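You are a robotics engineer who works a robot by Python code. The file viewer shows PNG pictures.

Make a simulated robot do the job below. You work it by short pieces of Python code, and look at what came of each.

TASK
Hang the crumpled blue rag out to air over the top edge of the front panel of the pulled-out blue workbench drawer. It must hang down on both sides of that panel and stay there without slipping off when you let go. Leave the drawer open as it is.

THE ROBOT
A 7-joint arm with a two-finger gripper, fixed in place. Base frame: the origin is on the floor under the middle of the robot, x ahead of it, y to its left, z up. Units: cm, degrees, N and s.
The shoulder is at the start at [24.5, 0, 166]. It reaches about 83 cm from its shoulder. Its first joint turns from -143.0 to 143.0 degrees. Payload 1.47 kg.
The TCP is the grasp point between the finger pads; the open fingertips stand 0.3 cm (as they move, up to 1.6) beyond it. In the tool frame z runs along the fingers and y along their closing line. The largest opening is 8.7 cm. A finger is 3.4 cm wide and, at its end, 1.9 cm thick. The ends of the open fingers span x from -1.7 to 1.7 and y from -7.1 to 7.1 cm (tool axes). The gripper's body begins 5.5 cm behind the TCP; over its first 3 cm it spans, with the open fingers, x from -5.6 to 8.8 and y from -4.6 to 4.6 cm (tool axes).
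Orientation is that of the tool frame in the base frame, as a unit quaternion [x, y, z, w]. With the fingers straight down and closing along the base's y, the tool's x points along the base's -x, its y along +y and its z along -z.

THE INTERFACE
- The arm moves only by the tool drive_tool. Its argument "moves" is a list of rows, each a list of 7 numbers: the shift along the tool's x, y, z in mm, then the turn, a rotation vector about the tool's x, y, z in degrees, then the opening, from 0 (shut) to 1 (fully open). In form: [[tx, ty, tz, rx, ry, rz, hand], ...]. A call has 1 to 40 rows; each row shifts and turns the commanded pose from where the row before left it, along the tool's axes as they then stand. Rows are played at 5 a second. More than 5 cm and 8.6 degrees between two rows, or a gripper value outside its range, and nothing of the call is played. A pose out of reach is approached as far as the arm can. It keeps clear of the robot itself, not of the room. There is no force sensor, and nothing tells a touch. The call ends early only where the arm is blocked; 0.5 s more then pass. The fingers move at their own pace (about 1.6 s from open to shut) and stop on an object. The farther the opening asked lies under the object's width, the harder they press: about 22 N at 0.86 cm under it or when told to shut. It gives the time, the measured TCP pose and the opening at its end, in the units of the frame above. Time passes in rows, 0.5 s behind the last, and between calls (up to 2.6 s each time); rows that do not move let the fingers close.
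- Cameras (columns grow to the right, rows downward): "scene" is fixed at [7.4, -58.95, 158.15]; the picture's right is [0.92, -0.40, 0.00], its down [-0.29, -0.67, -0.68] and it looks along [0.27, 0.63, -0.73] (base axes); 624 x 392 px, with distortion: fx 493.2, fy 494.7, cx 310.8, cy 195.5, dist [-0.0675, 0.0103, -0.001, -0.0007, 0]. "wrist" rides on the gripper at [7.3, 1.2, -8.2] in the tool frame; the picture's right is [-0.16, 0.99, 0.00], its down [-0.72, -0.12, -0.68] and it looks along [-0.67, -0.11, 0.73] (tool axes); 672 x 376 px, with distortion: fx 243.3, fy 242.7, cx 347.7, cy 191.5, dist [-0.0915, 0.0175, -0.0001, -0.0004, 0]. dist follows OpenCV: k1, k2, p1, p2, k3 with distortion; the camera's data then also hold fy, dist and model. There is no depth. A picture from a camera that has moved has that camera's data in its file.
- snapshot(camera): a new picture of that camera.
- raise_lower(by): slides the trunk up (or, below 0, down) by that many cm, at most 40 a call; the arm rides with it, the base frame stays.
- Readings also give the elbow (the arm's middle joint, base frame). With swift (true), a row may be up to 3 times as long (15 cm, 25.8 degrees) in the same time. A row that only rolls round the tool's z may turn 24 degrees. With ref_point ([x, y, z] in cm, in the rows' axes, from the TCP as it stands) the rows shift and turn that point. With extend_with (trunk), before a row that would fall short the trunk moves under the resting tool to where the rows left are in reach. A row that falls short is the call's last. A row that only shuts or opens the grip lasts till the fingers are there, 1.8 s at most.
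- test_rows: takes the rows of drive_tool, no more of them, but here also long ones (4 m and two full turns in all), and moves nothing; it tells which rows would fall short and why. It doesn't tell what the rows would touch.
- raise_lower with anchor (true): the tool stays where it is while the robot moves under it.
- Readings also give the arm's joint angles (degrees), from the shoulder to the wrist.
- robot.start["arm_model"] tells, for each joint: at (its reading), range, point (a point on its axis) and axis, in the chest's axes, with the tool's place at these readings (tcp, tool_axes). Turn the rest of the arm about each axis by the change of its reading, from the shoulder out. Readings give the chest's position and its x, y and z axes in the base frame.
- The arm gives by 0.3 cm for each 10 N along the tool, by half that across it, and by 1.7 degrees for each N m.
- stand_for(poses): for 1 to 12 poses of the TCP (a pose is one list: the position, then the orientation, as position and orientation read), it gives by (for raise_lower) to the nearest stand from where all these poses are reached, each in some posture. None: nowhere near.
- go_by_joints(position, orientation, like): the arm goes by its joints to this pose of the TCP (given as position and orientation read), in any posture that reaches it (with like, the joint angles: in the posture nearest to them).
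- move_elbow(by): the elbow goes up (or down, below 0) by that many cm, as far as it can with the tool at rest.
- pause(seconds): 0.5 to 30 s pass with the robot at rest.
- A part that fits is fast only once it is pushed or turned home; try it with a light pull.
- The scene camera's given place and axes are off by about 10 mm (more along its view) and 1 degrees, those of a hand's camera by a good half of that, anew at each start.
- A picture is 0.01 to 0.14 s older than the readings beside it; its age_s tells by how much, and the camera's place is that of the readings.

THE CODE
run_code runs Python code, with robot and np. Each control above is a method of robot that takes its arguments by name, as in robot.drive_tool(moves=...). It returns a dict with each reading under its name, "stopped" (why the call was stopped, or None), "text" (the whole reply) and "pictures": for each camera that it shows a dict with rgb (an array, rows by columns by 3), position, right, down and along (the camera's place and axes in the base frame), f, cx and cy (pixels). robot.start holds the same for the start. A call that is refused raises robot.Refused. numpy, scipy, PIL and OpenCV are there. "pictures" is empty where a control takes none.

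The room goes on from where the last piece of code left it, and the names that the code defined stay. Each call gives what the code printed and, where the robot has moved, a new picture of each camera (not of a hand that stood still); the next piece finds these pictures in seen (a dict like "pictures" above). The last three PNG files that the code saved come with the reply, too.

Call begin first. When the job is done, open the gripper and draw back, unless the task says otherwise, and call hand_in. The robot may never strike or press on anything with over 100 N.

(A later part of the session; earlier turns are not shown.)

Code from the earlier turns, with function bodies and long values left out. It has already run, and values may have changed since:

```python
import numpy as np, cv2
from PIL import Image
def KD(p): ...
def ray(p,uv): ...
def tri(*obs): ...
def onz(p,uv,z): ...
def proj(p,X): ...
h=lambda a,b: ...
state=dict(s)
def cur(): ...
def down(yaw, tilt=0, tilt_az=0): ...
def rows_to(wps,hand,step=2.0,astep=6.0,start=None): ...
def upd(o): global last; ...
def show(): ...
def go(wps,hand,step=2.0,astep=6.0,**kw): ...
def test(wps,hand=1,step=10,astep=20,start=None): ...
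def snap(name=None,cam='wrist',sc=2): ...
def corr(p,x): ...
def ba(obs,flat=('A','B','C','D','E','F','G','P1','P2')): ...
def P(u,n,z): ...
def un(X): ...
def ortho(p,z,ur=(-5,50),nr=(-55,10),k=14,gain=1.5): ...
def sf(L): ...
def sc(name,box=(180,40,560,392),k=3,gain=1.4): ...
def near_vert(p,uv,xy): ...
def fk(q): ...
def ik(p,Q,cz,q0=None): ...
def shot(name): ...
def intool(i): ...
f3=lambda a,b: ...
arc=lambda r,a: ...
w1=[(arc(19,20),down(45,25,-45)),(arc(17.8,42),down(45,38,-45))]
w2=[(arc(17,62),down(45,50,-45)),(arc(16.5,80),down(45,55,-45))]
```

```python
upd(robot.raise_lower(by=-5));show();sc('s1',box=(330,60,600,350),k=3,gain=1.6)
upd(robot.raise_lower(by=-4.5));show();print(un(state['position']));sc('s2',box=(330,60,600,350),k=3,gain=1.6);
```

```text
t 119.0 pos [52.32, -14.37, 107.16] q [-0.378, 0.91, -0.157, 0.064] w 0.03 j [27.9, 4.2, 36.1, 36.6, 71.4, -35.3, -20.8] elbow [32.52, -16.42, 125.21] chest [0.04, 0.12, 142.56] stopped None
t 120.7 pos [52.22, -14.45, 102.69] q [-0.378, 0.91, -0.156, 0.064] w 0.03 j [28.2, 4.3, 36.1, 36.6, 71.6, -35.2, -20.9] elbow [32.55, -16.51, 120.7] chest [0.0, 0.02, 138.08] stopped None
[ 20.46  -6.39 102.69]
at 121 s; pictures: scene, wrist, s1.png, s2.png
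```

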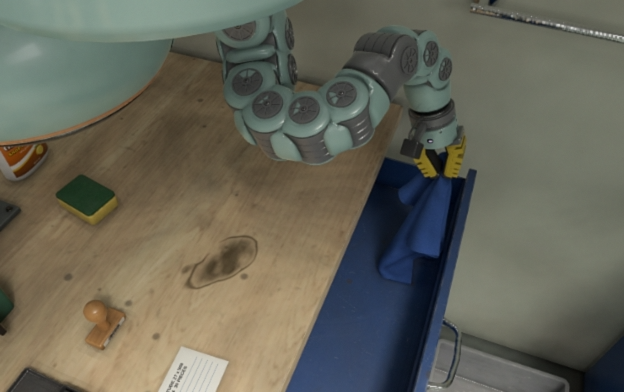

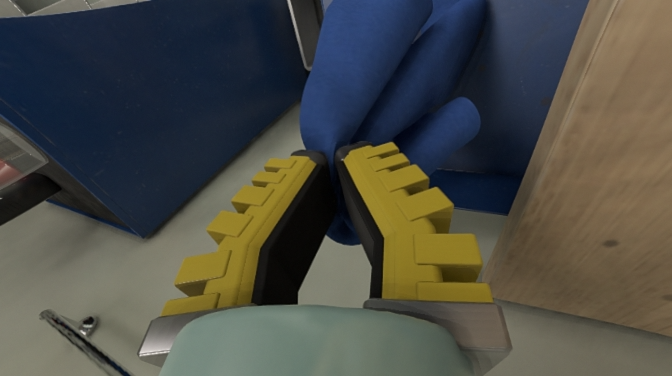

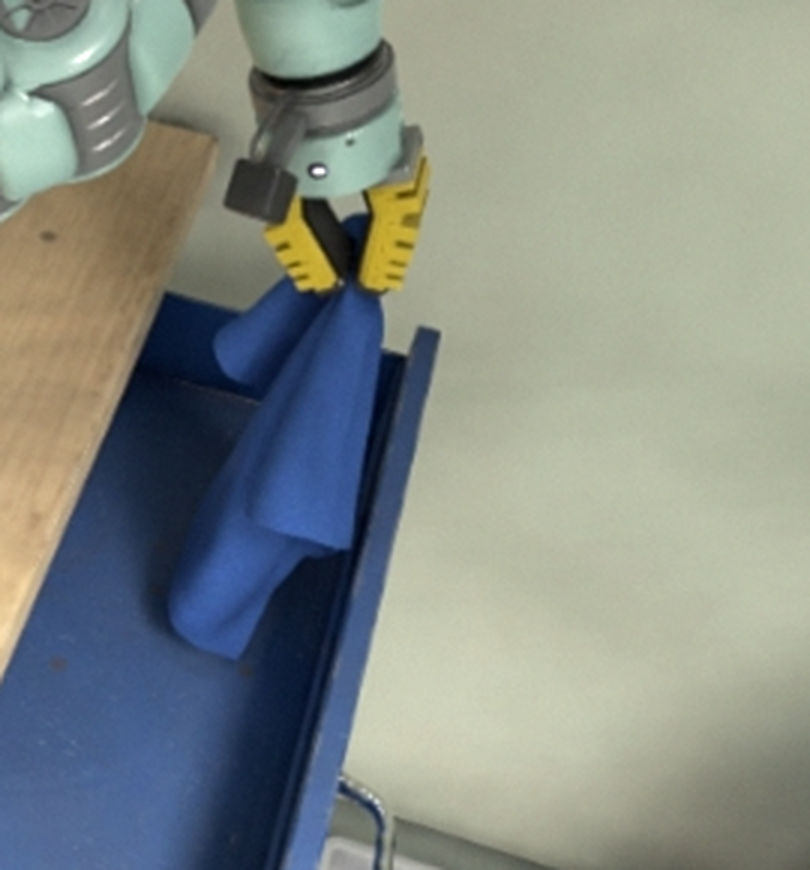

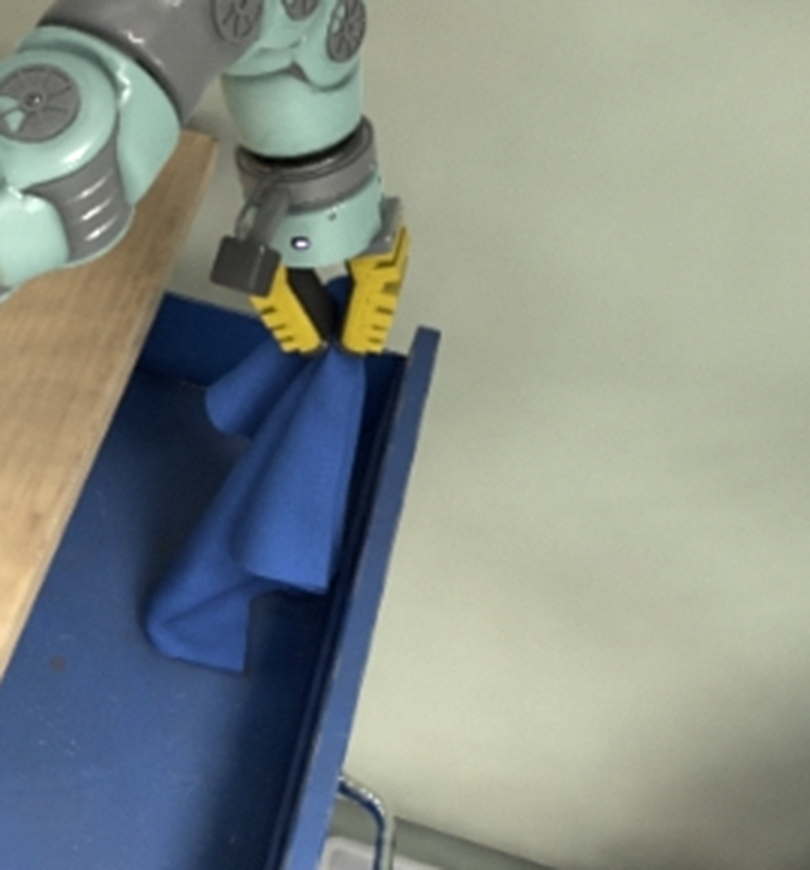

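```python
w1=[(P(20.5,-1,102.3),down(45,20,-45)),(arc(15.8,20),down(45,22,-45)),(arc(15,42),down(45,28,-45))]
w2=[(arc(14.5,62),down(45,35,-45)),(arc(14,85),down(45,40,-45))]
test(w1+w2,step=1.5,astep=5)
go(w1,0,step=0.8,astep=3);print(un(state['position']))
sc('s1',box=(330,90,600,360),k=3,gain=1.6);snap('v');
```

```text
every row is in reach
t 127.0 pos [63.37, -25.8, 97.0] q [-0.369, 0.897, -0.223, 0.094] w 0.03 j [-3.7, 6.8, 29.1, 17.9, 38.9, -25.5, -56.3] elbow [40.48, -14.73, 115.69] chest [-0.05, 0.04, 138.1] stopped None
[20.6   9.52 97.  ]
view 22
at 127 s; pictures: scene, wrist, s1.png, v.png
```

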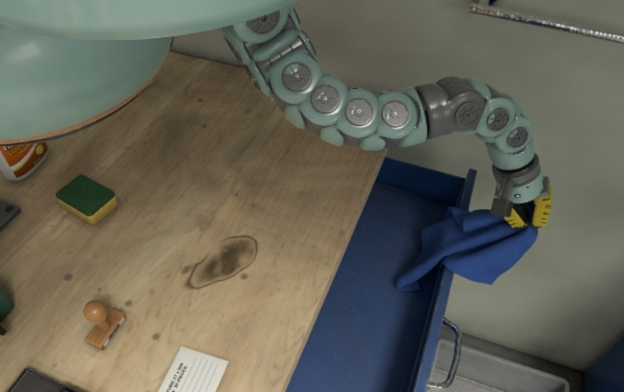

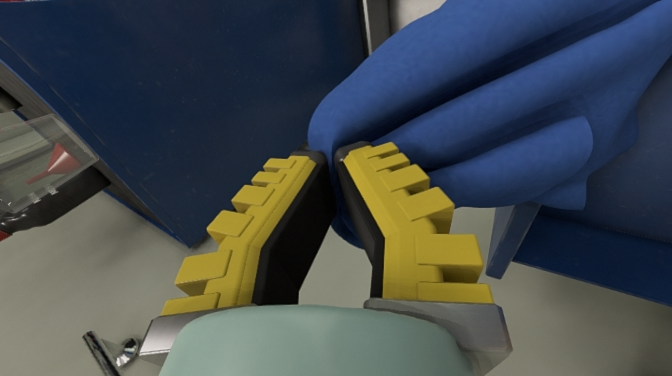

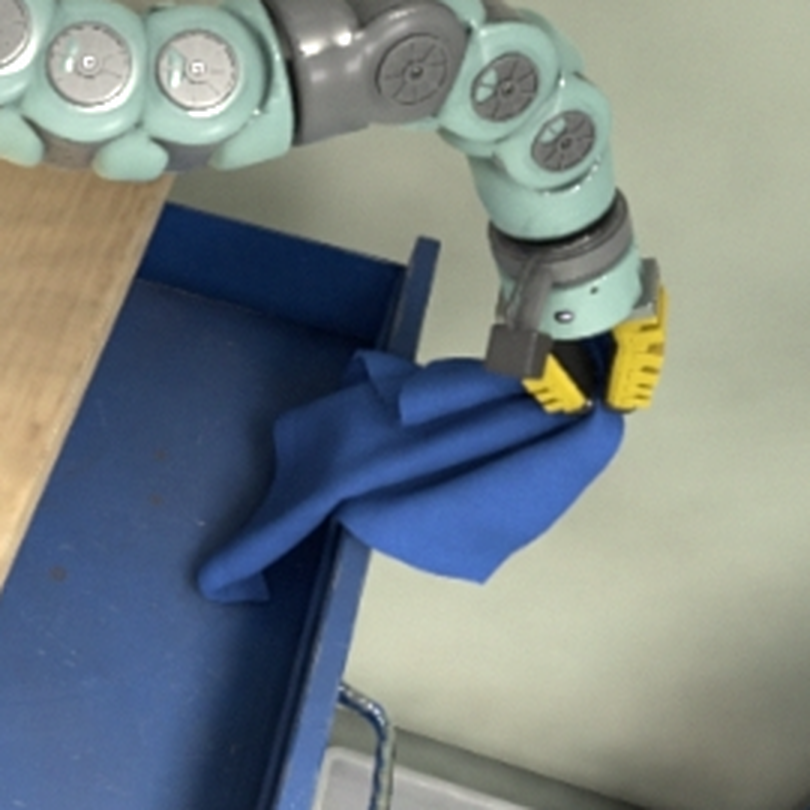

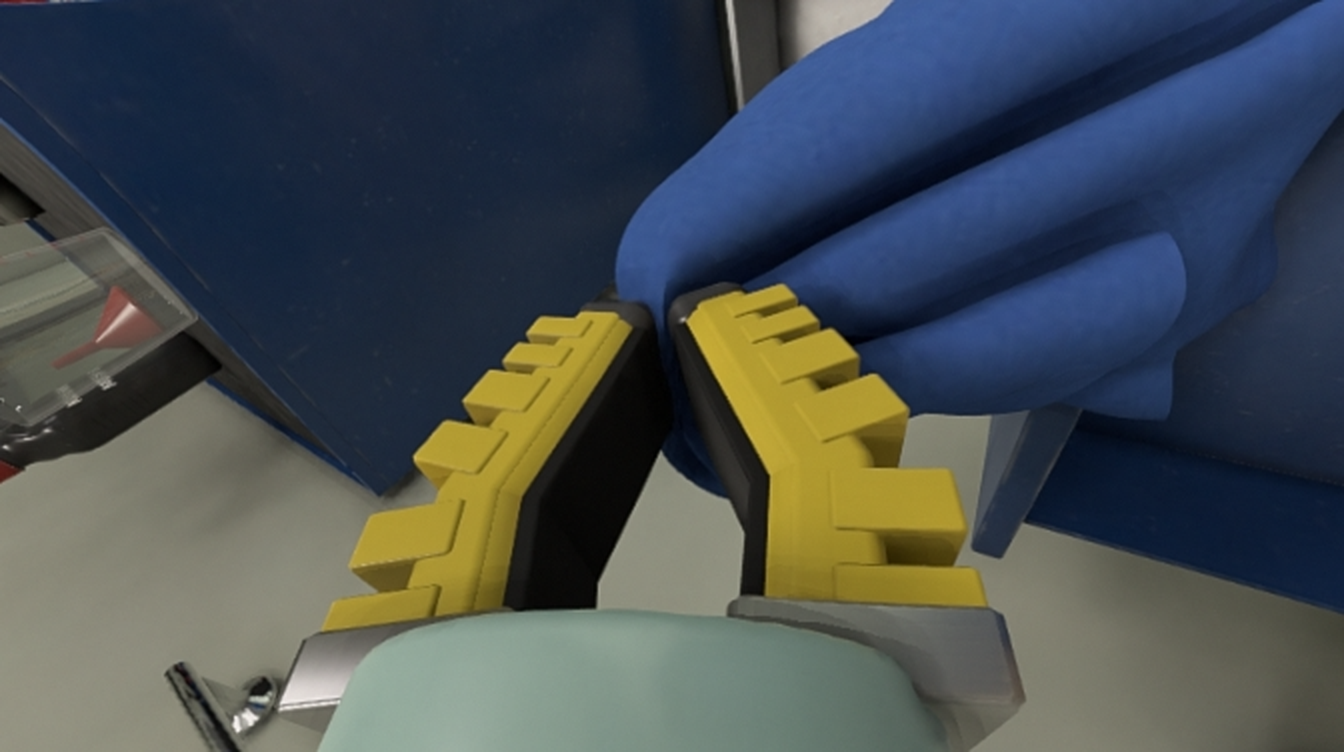

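```python
go(w2,0,step=0.8,astep=3);print(un(state['position']))
for a,t in (((20.5,12,83),30),((20.5,11,82),25),((20.5,12.5,81),30),((20.5,10,83),20)):
    print(a,t,end=' ');test([(P(*a),down(45,t,-45))],step=1.5,astep=5)
sc('s1',box=(330,110,600,380),k=3,gain=1.6);snap('v');
```

```text
t 131.9 pos [66.34, -28.59, 87.28] q [-0.359, 0.869, -0.314, 0.131] w 0.03 j [-5.8, 14.7, 18.4, 1.0, 18.0, -6.4, -73.4] elbow [46.61, -10.46, 112.47] chest [-0.05, 0.04, 138.1] stopped None
[20.47 13.6  87.28]
(20.5, 12, 83) 30 would fall short: row 4 (row 4: the arm can't take that pose from this posture; short by 0.9 cm and 2.0 degrees; the last pose is in reach with the trunk moved by -5.0 cm; with extend_with the robot looks for a place from which the rows are in reach)
(20.5, 11, 82) 25 would fall short: row 4 (row 4: the arm can't take that pose from this posture; short by 1.3 cm and 3.0 degrees; the last pose is in reach with the trunk moved by -5.0 cm; with extend_with the robot looks for a place from which the rows are in reach)
(20.5, 12.5, 81) 30 would fall short: row 3, 4, 5 (row 3: the arm can't take that pose from this posture; short by 0.7 cm and 1.0 degrees; the last pose is in reach with the trunk moved by -10.0 cm; with extend_with the robot looks for a place from which the rows are in reach)
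(20.5, 10, 83) 20 would fall short: row 4 (row 4: the arm can't take that pose from this posture; short by 0.5 cm and 2.0 degrees; the last pose is in reach with the trunk moved by -5.0 cm; with extend_with the robot looks for a place from which the rows are in reach)
view 23
at 132 s; pictures: scene, wrist, s1.png, v.png
```

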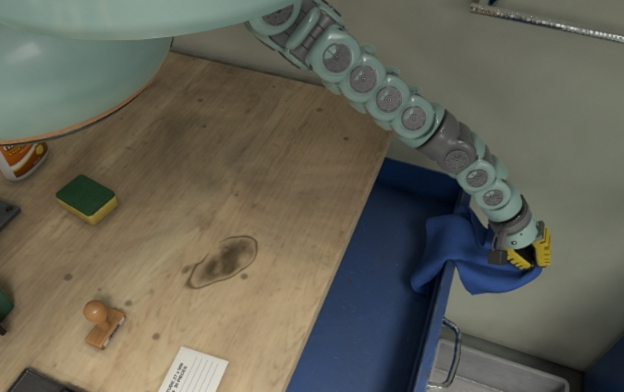

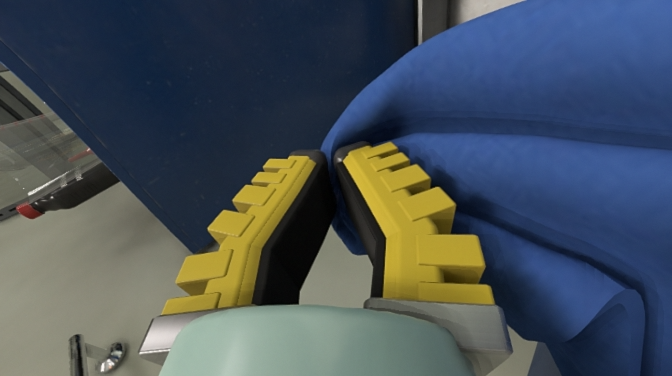

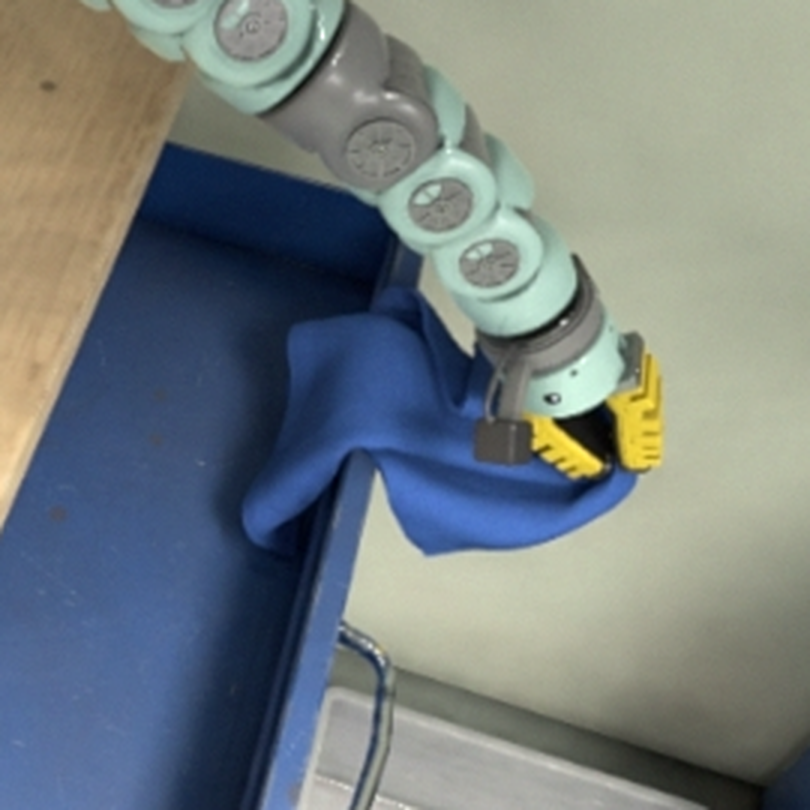

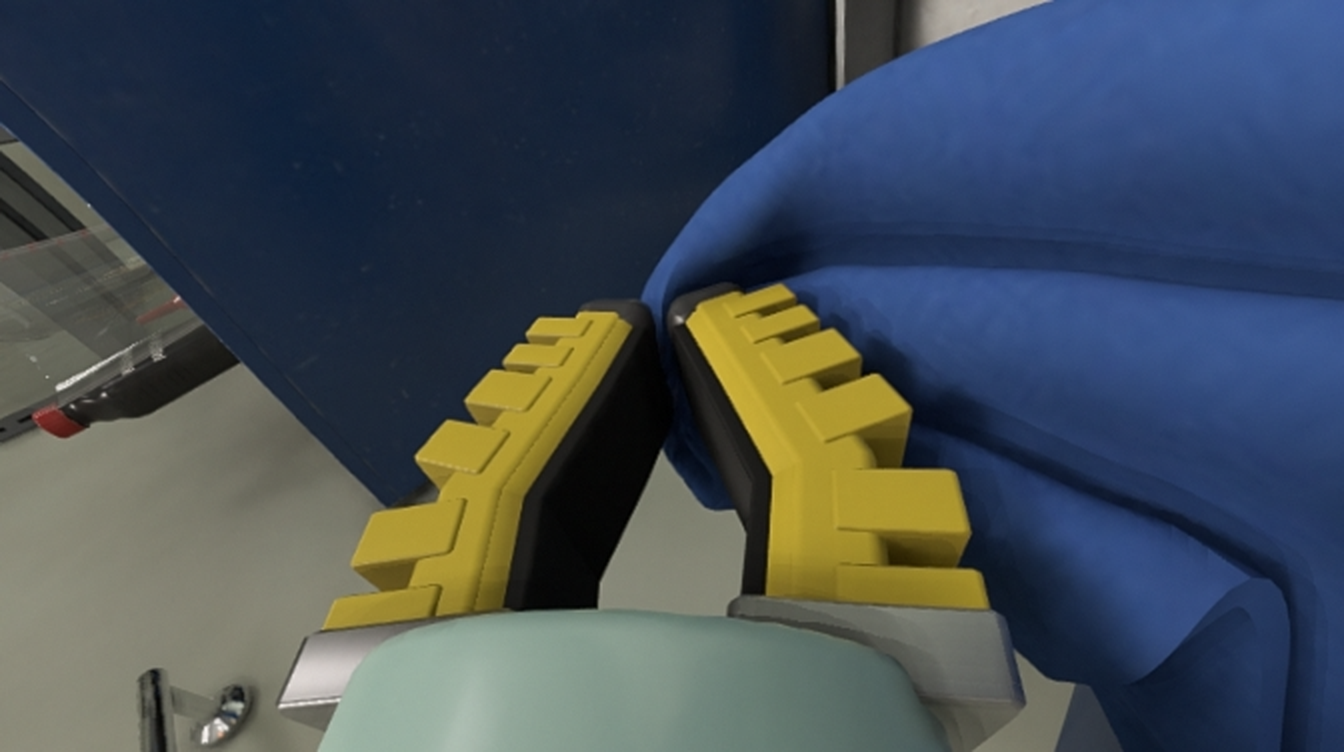

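```python
go([(arc(14.3,62),down(45,35,-45)),(arc(15,42),down(45,28,-45)),(arc(16,20),down(45,22,-45)),(P(20.5,-1,103),down(45,20,-45))],0,step=1.2,astep=3)
upd(robot.raise_lower(by=7));show()
go([(P(20.5,-5.5,109),down(45,20,-45))],0,step=.8,astep=3)
upd(robot.pause(seconds=1));sc('s1',box=(330,60,600,350),k=3,gain=1.6)
upd(robot.raise_lower(by=-6));show()
go([(P(20.5,-5.5,100.3),down(45,20,-45))],0,step=.6,astep=3);print(un(state['position']))
sc('s2',box=(330,60,600,350),k=3,gain=1.6);
```

```text
t 137.2 pos [56.15, -18.21, 102.98] q [-0.378, 0.909, -0.165, 0.068] w 0.03 j [21.3, 5.3, 30.3, 32.1, 57.3, -36.6, -35.7] elbow [35.35, -16.24, 118.87] chest [0.08, -0.02, 138.01] stopped None
t 138.6 pos [55.95, -18.19, 109.87] q [-0.378, 0.909, -0.165, 0.067] w 0.03 j [21.1, 5.2, 30.5, 32.1, 57.5, -36.5, -35.4] elbow [35.35, -16.16, 125.57] chest [-0.12, 0.09, 145.0] stopped None
t 140.4 pos [52.97, -14.92, 109.02] q [-0.377, 0.91, -0.162, 0.065] w 0.03 j [27.4, 3.5, 31.1, 36.0, 61.3, -37.0, -26.6] elbow [32.88, -15.6, 125.38] chest [-0.12, 0.09, 145.02] stopped None
t 143.2 pos [52.79, -14.92, 103.32] q [-0.376, 0.91, -0.161, 0.066] w 0.03 j [27.5, 3.5, 31.2, 36.0, 61.6, -36.9, -26.6] elbow [32.84, -15.58, 119.68] chest [-0.07, -0.03, 139.29] stopped None
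t 144.9 pos [52.81, -15.14, 100.07] q [-0.377, 0.91, -0.162, 0.065] w 0.03 j [22.8, 1.4, 30.9, 34.3, 54.1, -34.8, -29.4] elbow [32.3, -14.69, 117.59] chest [-0.06, -0.0, 138.97] stopped None
[ 20.53  -5.48 100.07]
at 145 s; pictures: scene, wrist, s1.png, s2.png
```

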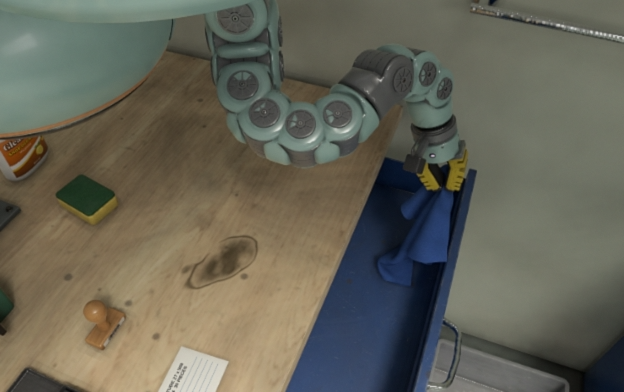

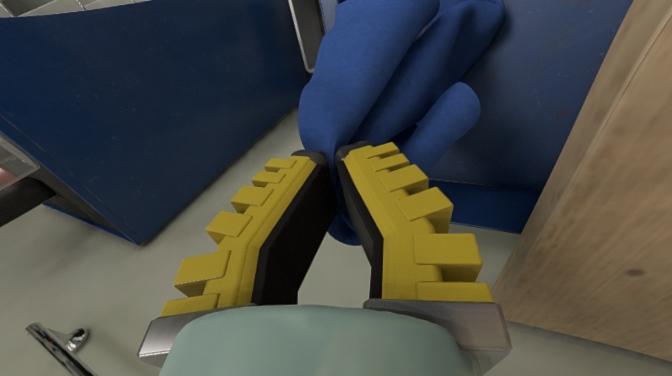

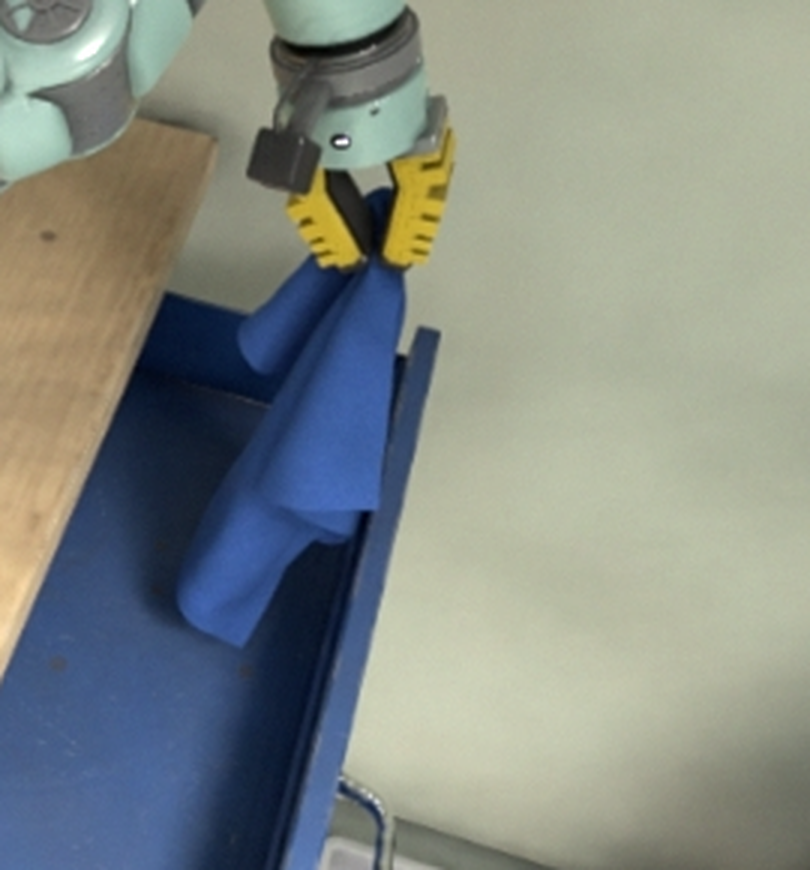

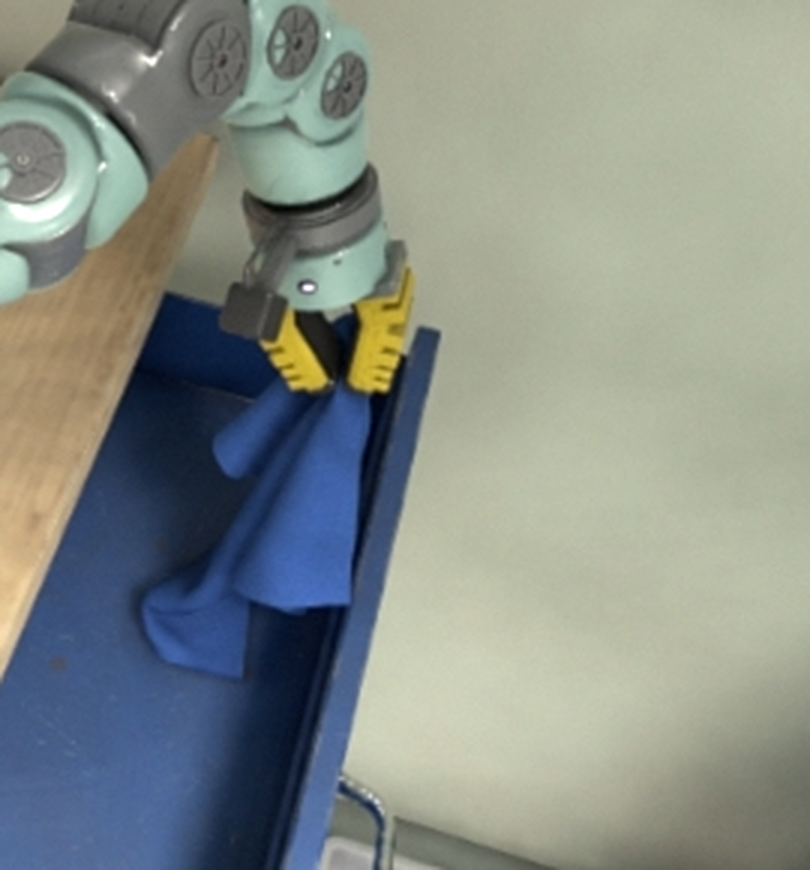

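```python
w1=[(P(20.5,-1,100),down(45,20,-45)),(arc(13.8,20),down(45,20,-45)),(arc(13,42),down(45,22,-45))]
w2=[(arc(12.3,62),down(45,25,-45)),(arc(11.7,85),down(45,28,-45))]
test(w1+w2,step=1.5,astep=5)
go(w1,0,step=0.7,astep=3);sc('s1',box=(330,110,600,380),k=3,gain=1.6)
go(w2,0,step=0.7,astep=3);print(un(state['position']))
sc('s2',box=(330,110,600,380),k=3,gain=1.6);snap('v');
```

```text
every row is in reach
t 151.1 pos [62.56, -25.01, 95.8] q [-0.376, 0.907, -0.173, 0.075] w 0.03 j [-4.3, 7.9, 27.5, 16.1, 39.3, -26.1, -61.5] elbow [41.71, -14.16, 116.05] chest [-0.06, -0.0, 138.98] stopped None
t 154.5 pos [64.54, -26.8, 87.14] q [-0.372, 0.896, -0.225, 0.094] w 0.03 j [-4.0, 15.1, 18.5, 1.9, 23.0, -11.5, -79.5] elbow [46.78, -11.46, 114.06] chest [-0.05, -0.0, 138.98] stopped None
[20.48 11.06 87.14]
view 24
at 155 s; pictures: scene, wrist, s1.png, s2.png, v.png
```

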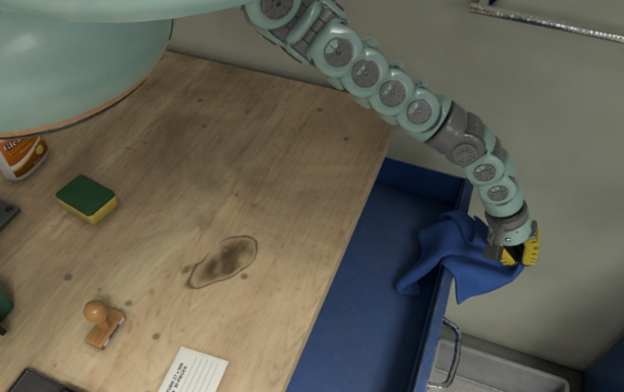

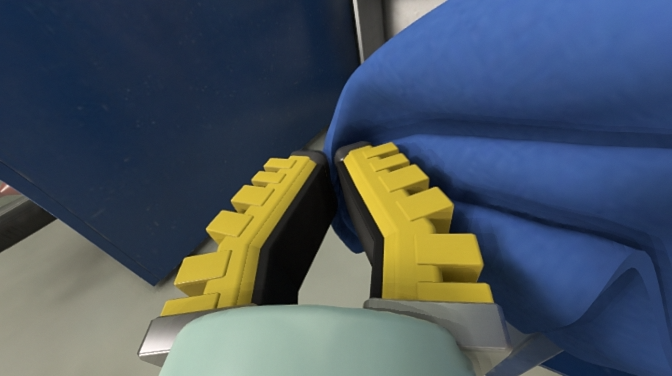

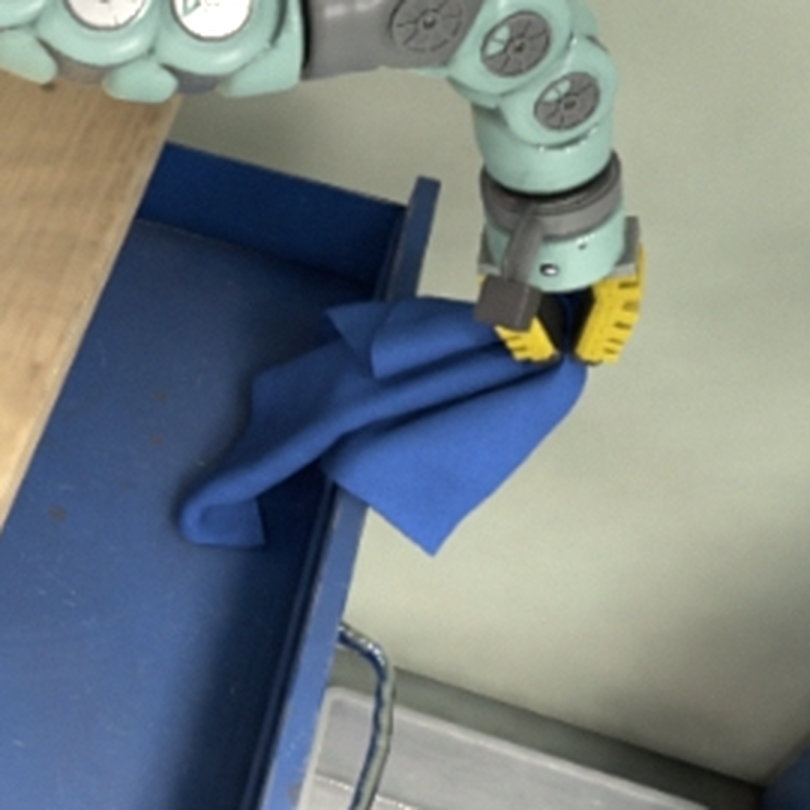

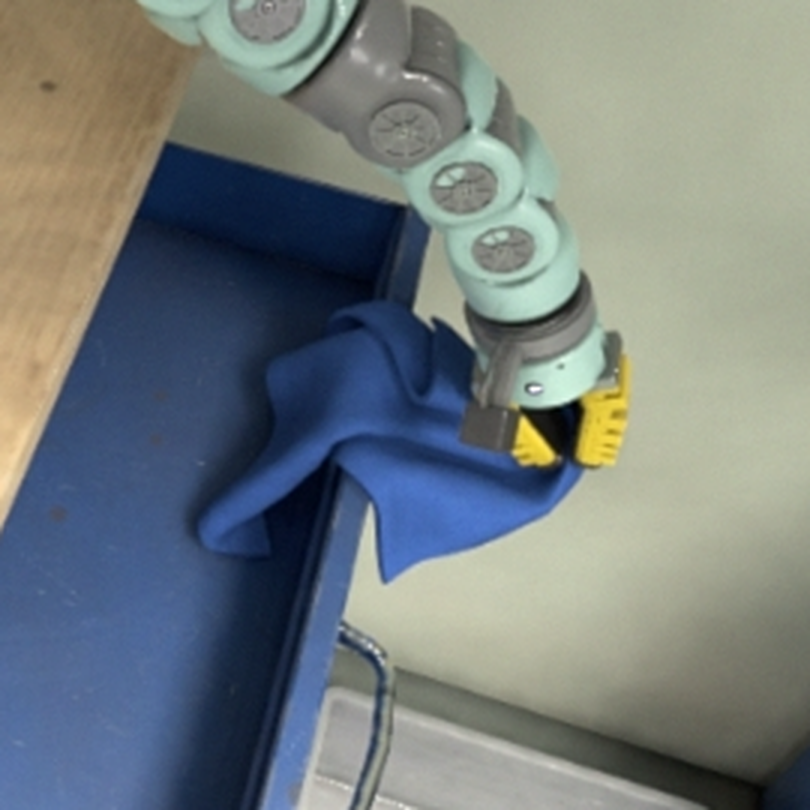

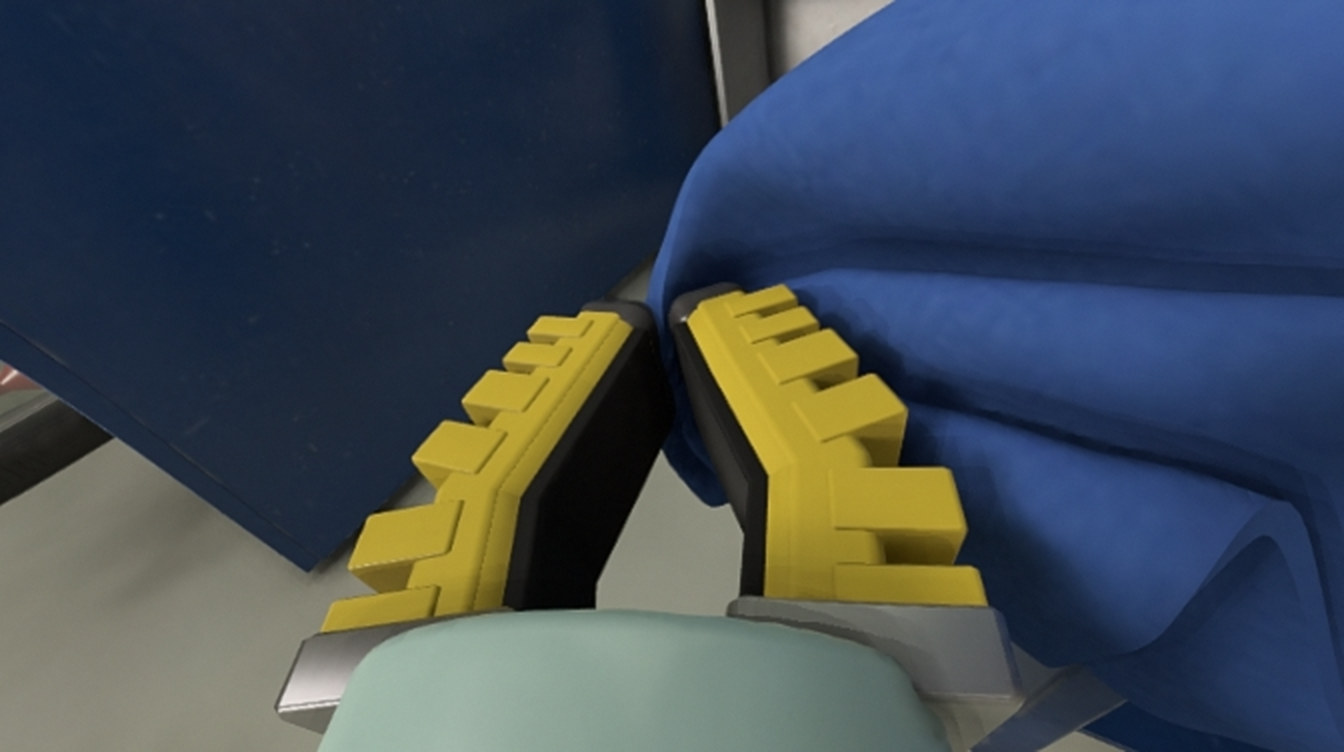

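```python
upd(robot.raise_lower(by=-3));show()
test([(P(20.5,10,83.3),down(45,23,-45))],step=.7,astep=3)
go([(P(20.5,10,83.3),down(45,23,-45))],0,step=.5,astep=2);print(un(state['position']))
upd(robot.pause(seconds=1))
sc('s2',box=(330,110,600,380),k=3,gain=1.6);
```

```text
t 155.5 pos [64.67, -26.89, 84.12] q [-0.372, 0.895, -0.225, 0.095] w 0.03 j [-4.0, 15.9, 18.4, 0.8, 23.2, -10.7, -81.4] elbow [46.92, -11.19, 111.58] chest [0.02, 0.09, 136.07] stopped None
every row is in reach
t 156.7 pos [63.6, -26.06, 83.13] q [-0.374, 0.906, -0.184, 0.075] w 0.03 j [0.2, 17.1, 16.6, 0.1, 20.1, -12.0, -82.5] elbow [47.9, -11.55, 112.29] chest [0.01, 0.09, 136.07] stopped None
[20.62  9.87 83.13]
at 158 s; pictures: scene, wrist, s2.png
```

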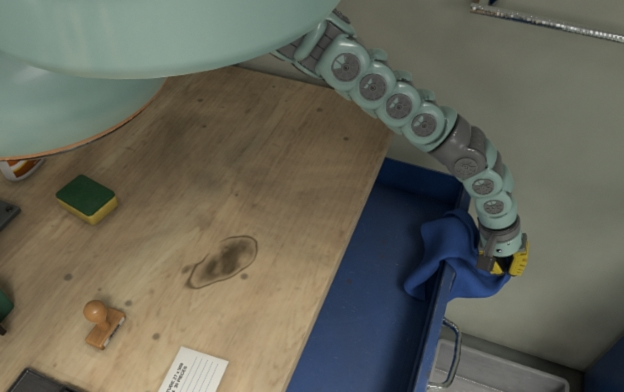

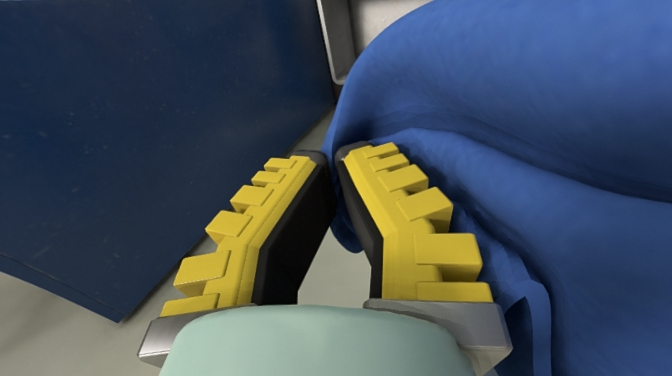

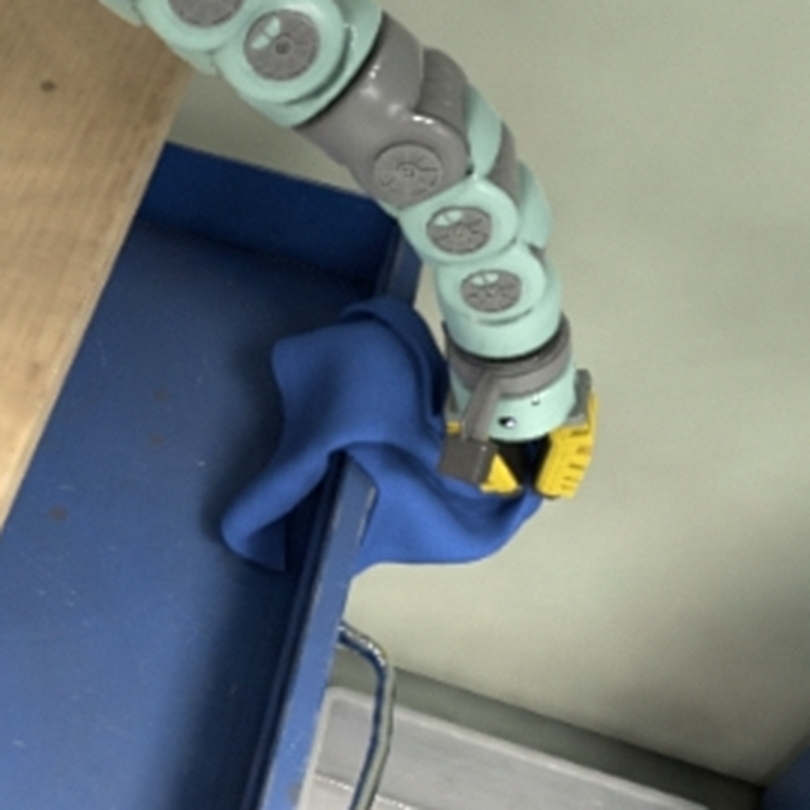

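```python
upd(robot.drive_tool(moves=[[0,0,0,0,0,0,h_] for h_ in (0.15,0.25,0.35,0.45)]));upd(robot.pause(seconds=1.5));show()
sc('s2',box=(330,110,600,380),k=3,gain=1.6);snap('v');
```

```text
t 161.0 pos [63.62, -26.06, 83.15] q [-0.374, 0.906, -0.184, 0.075] w 4.08 j [0.2, 17.1, 16.6, 0.1, 20.1, -12.0, -82.5] elbow [47.9, -11.55, 112.29] chest [0.02, 0.09, 136.07] stopped None
view 25
at 161 s; pictures: scene, wrist, s2.png, v.png
```

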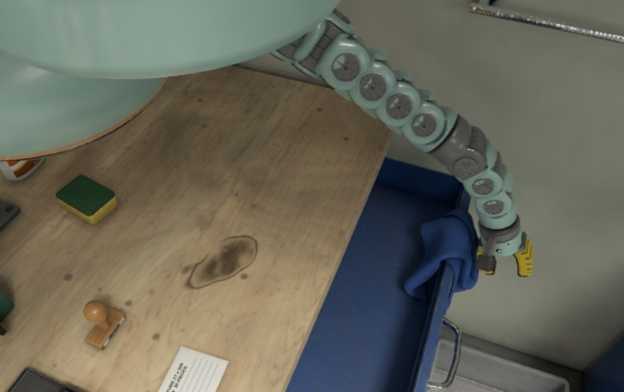

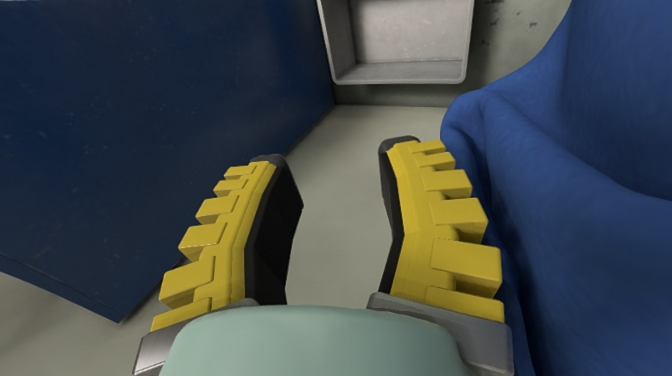

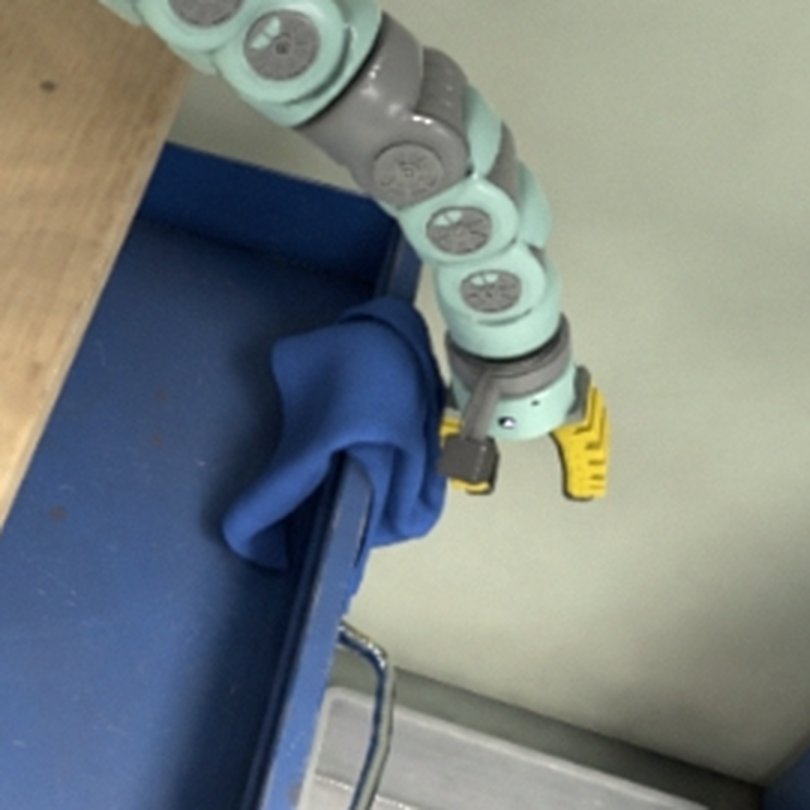

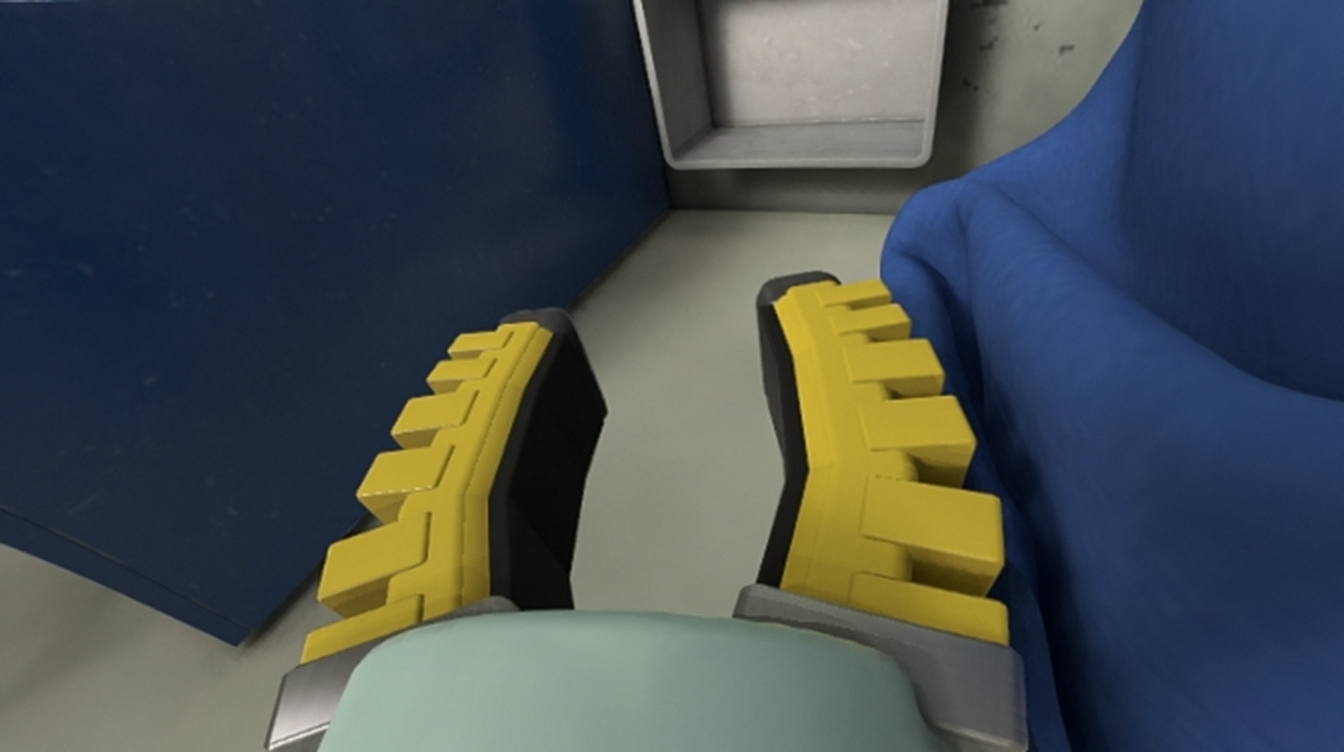

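```python
w=[(P(20.5,12,85),down(45,28,-45)),(P(20.5,13.5,90),down(45,30,-45)),(P(20.5,13.5,96),down(45,30,-45))]
test(w,hand=.45,step=1,astep=3)
go(w,0.45,step=.6,astep=2)
upd(robot.raise_lower(by=12));upd(robot.drive_tool(moves=[[0,0,0,0,0,0,1]]));show();print(un(state['position']))
pA=sc('s2',box=(330,110,600,380),k=3,gain=1.6);snap('v');
```

```text
every row is in reach
t 166.1 pos [66.22, -28.47, 96.07] q [-0.369, 0.893, -0.239, 0.098] w 4.08 j [-13.3, 10.7, 30.7, 11.2, 37.8, -22.3, -68.8] elbow [44.43, -13.66, 115.39] chest [-0.05, 0.08, 135.97] stopped None
t 169.0 pos [66.46, -28.35, 107.91] q [-0.37, 0.892, -0.239, 0.098] w 8.73 j [-9.4, 10.9, 28.5, 12.1, 34.4, -22.6, -68.1] elbow [44.33, -13.7, 126.79] chest [0.05, -0.07, 148.23] stopped None
[ 20.22  13.51 107.91]
view 26
at 169 s; pictures: scene, wrist, s2.png, v.png
```

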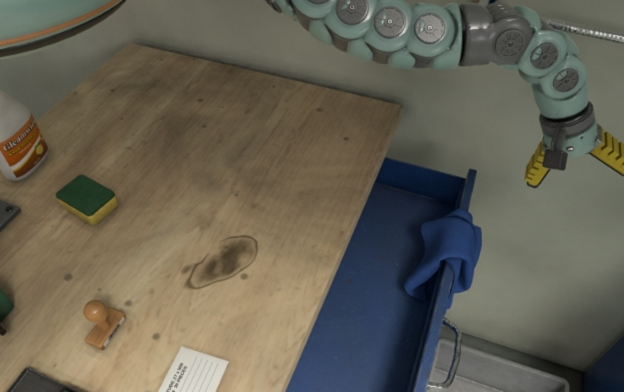

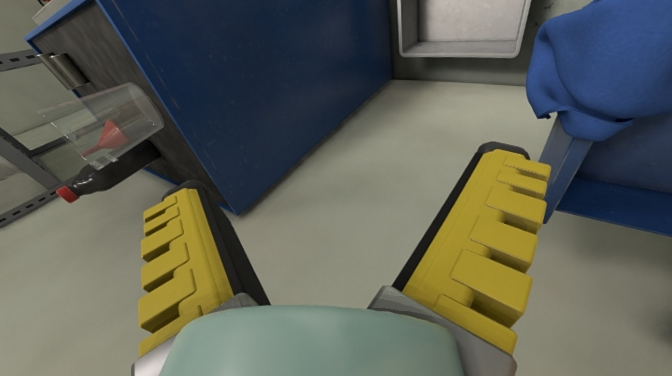

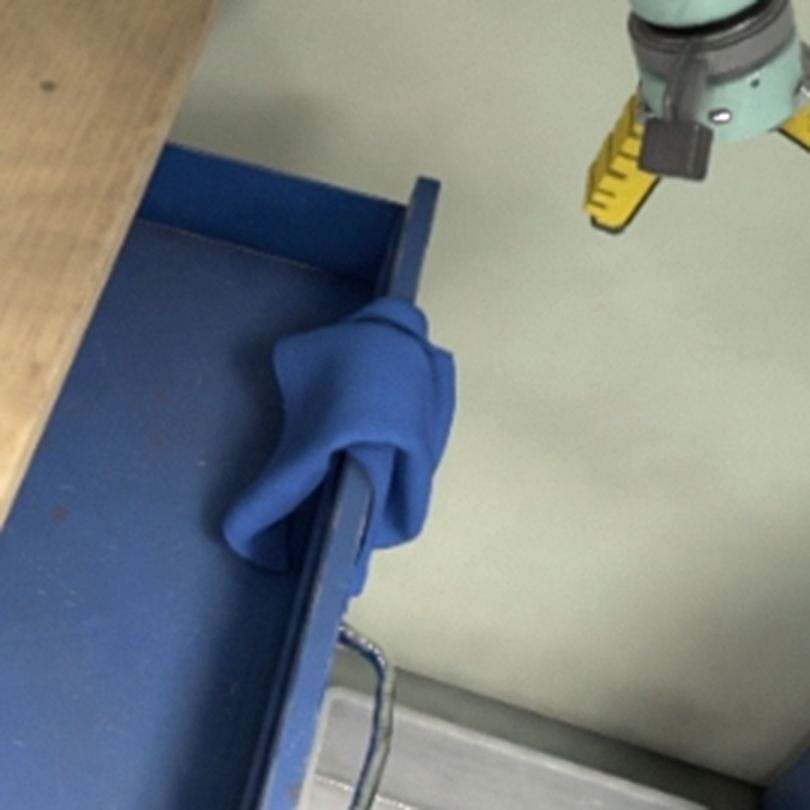

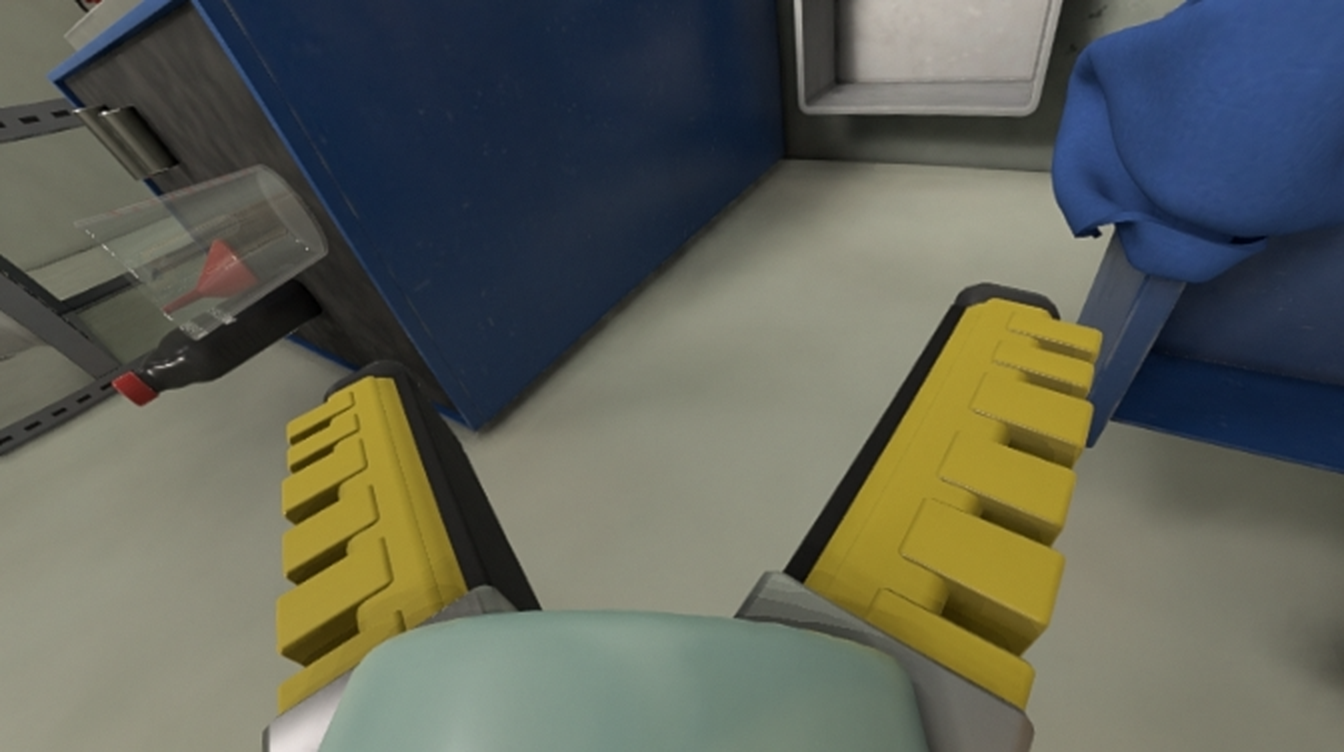

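```python
w=[(P(22,11,108),down(90,25,-45)),(P(22,10,107),down(130,20,-45))]
test(w,step=2,astep=6)
go(w,1,step=1.5,astep=7)
upd(robot.raise_lower(by=-4));show()
def big(p,name,g=1.5): Image.fromarray(np.clip(p['rgb']*g,0,255).astype(np.uint8)).resize((1344,752),Image.LANCZOS).save(name+'.png')
pO=snap();big(pO,'out')
upd(robot.raise_lower(by=8))
w=[(P(22,4,110),down(45,15,-45)),(P(20,-5,107),down(-10,10,-45)),(P(20,-10,106),down(-45,10,-45))]
test(w,step=2,astep=6)
```

```text
every row is in reach
t 172.1 pos [62.59, -27.22, 107.14] q [0.892, -0.417, 0.163, 0.059] w 8.73 j [-0.8, 10.2, 27.2, 15.2, 38.3, -27.7, -153.3] elbow [42.79, -15.3, 127.0] chest [0.05, -0.07, 148.23] stopped None
t 173.2 pos [62.61, -27.24, 103.27] q [0.892, -0.418, 0.162, 0.058] w 8.73 j [-1.1, 10.2, 27.4, 15.1, 38.6, -27.6, -153.2] elbow [42.71, -15.33, 122.83] chest [-0.02, -0.02, 144.35] stopped None
view 27
every row is in reach
at 175 s; pictures: scene, wrist, out.png
```

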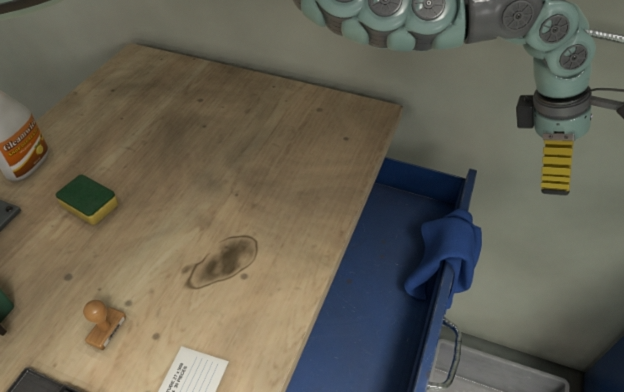

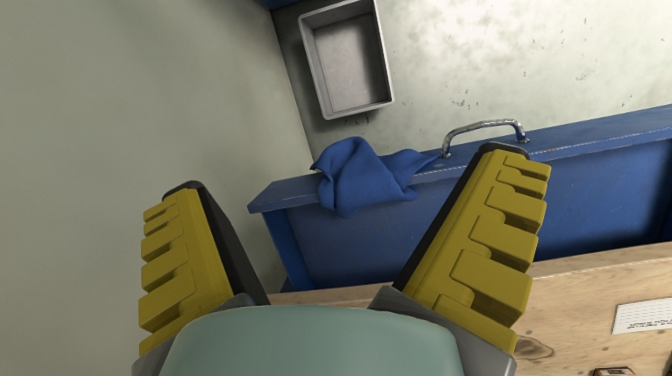

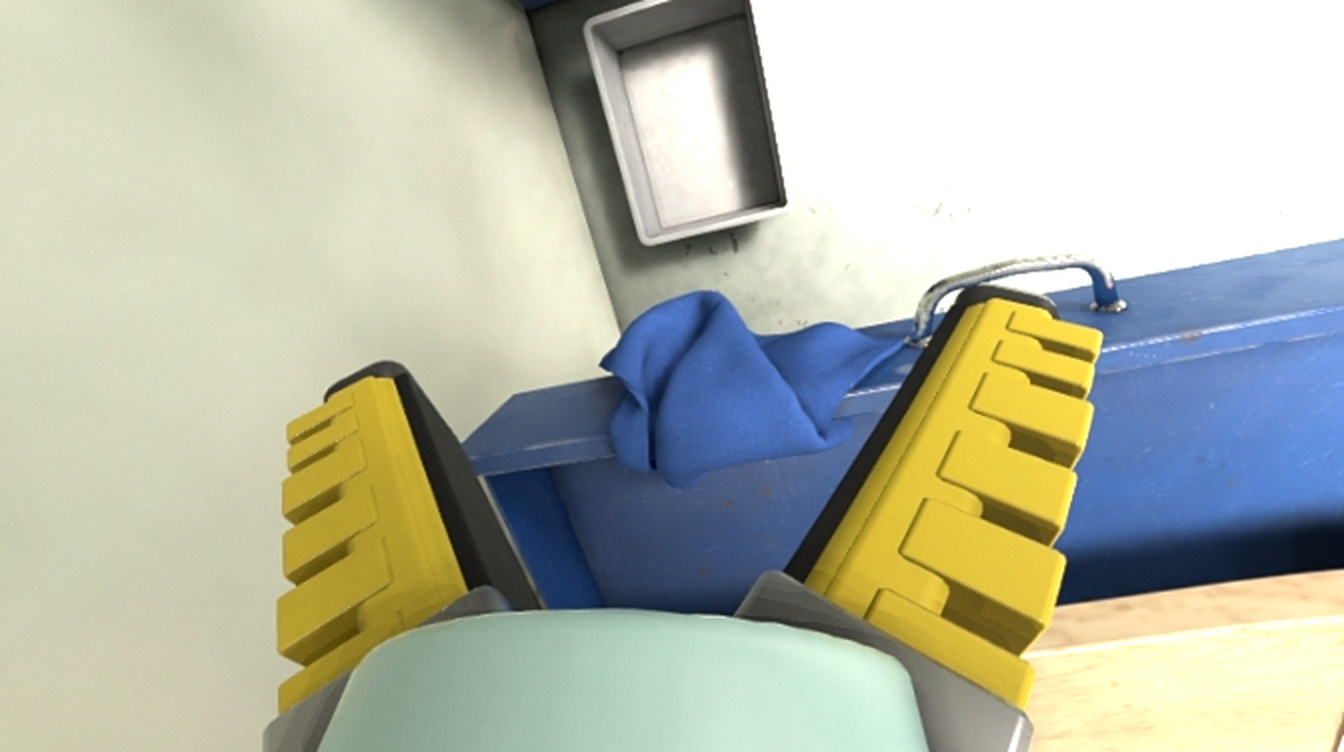

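```python
go(w,1,step=1.5,astep=8)
pI=snap();big(pI,'in',1.8)
upd(robot.pause(seconds=8))
pB=sc('s2',box=(330,110,600,380),k=3,gain=1.6)
```

```text
t 179.8 pos [49.9, -11.71, 106.12] q [0.38, 0.921, -0.034, 0.083] w 8.73 j [20.1, -1.9, 8.4, 32.5, 13.2, -38.1, 34.4] elbow [31.69, -6.45, 122.49] chest [-0.02, -0.07, 151.92] stopped None
view 28
at 188 s; pictures: scene, wrist, in.png, s2.png
```

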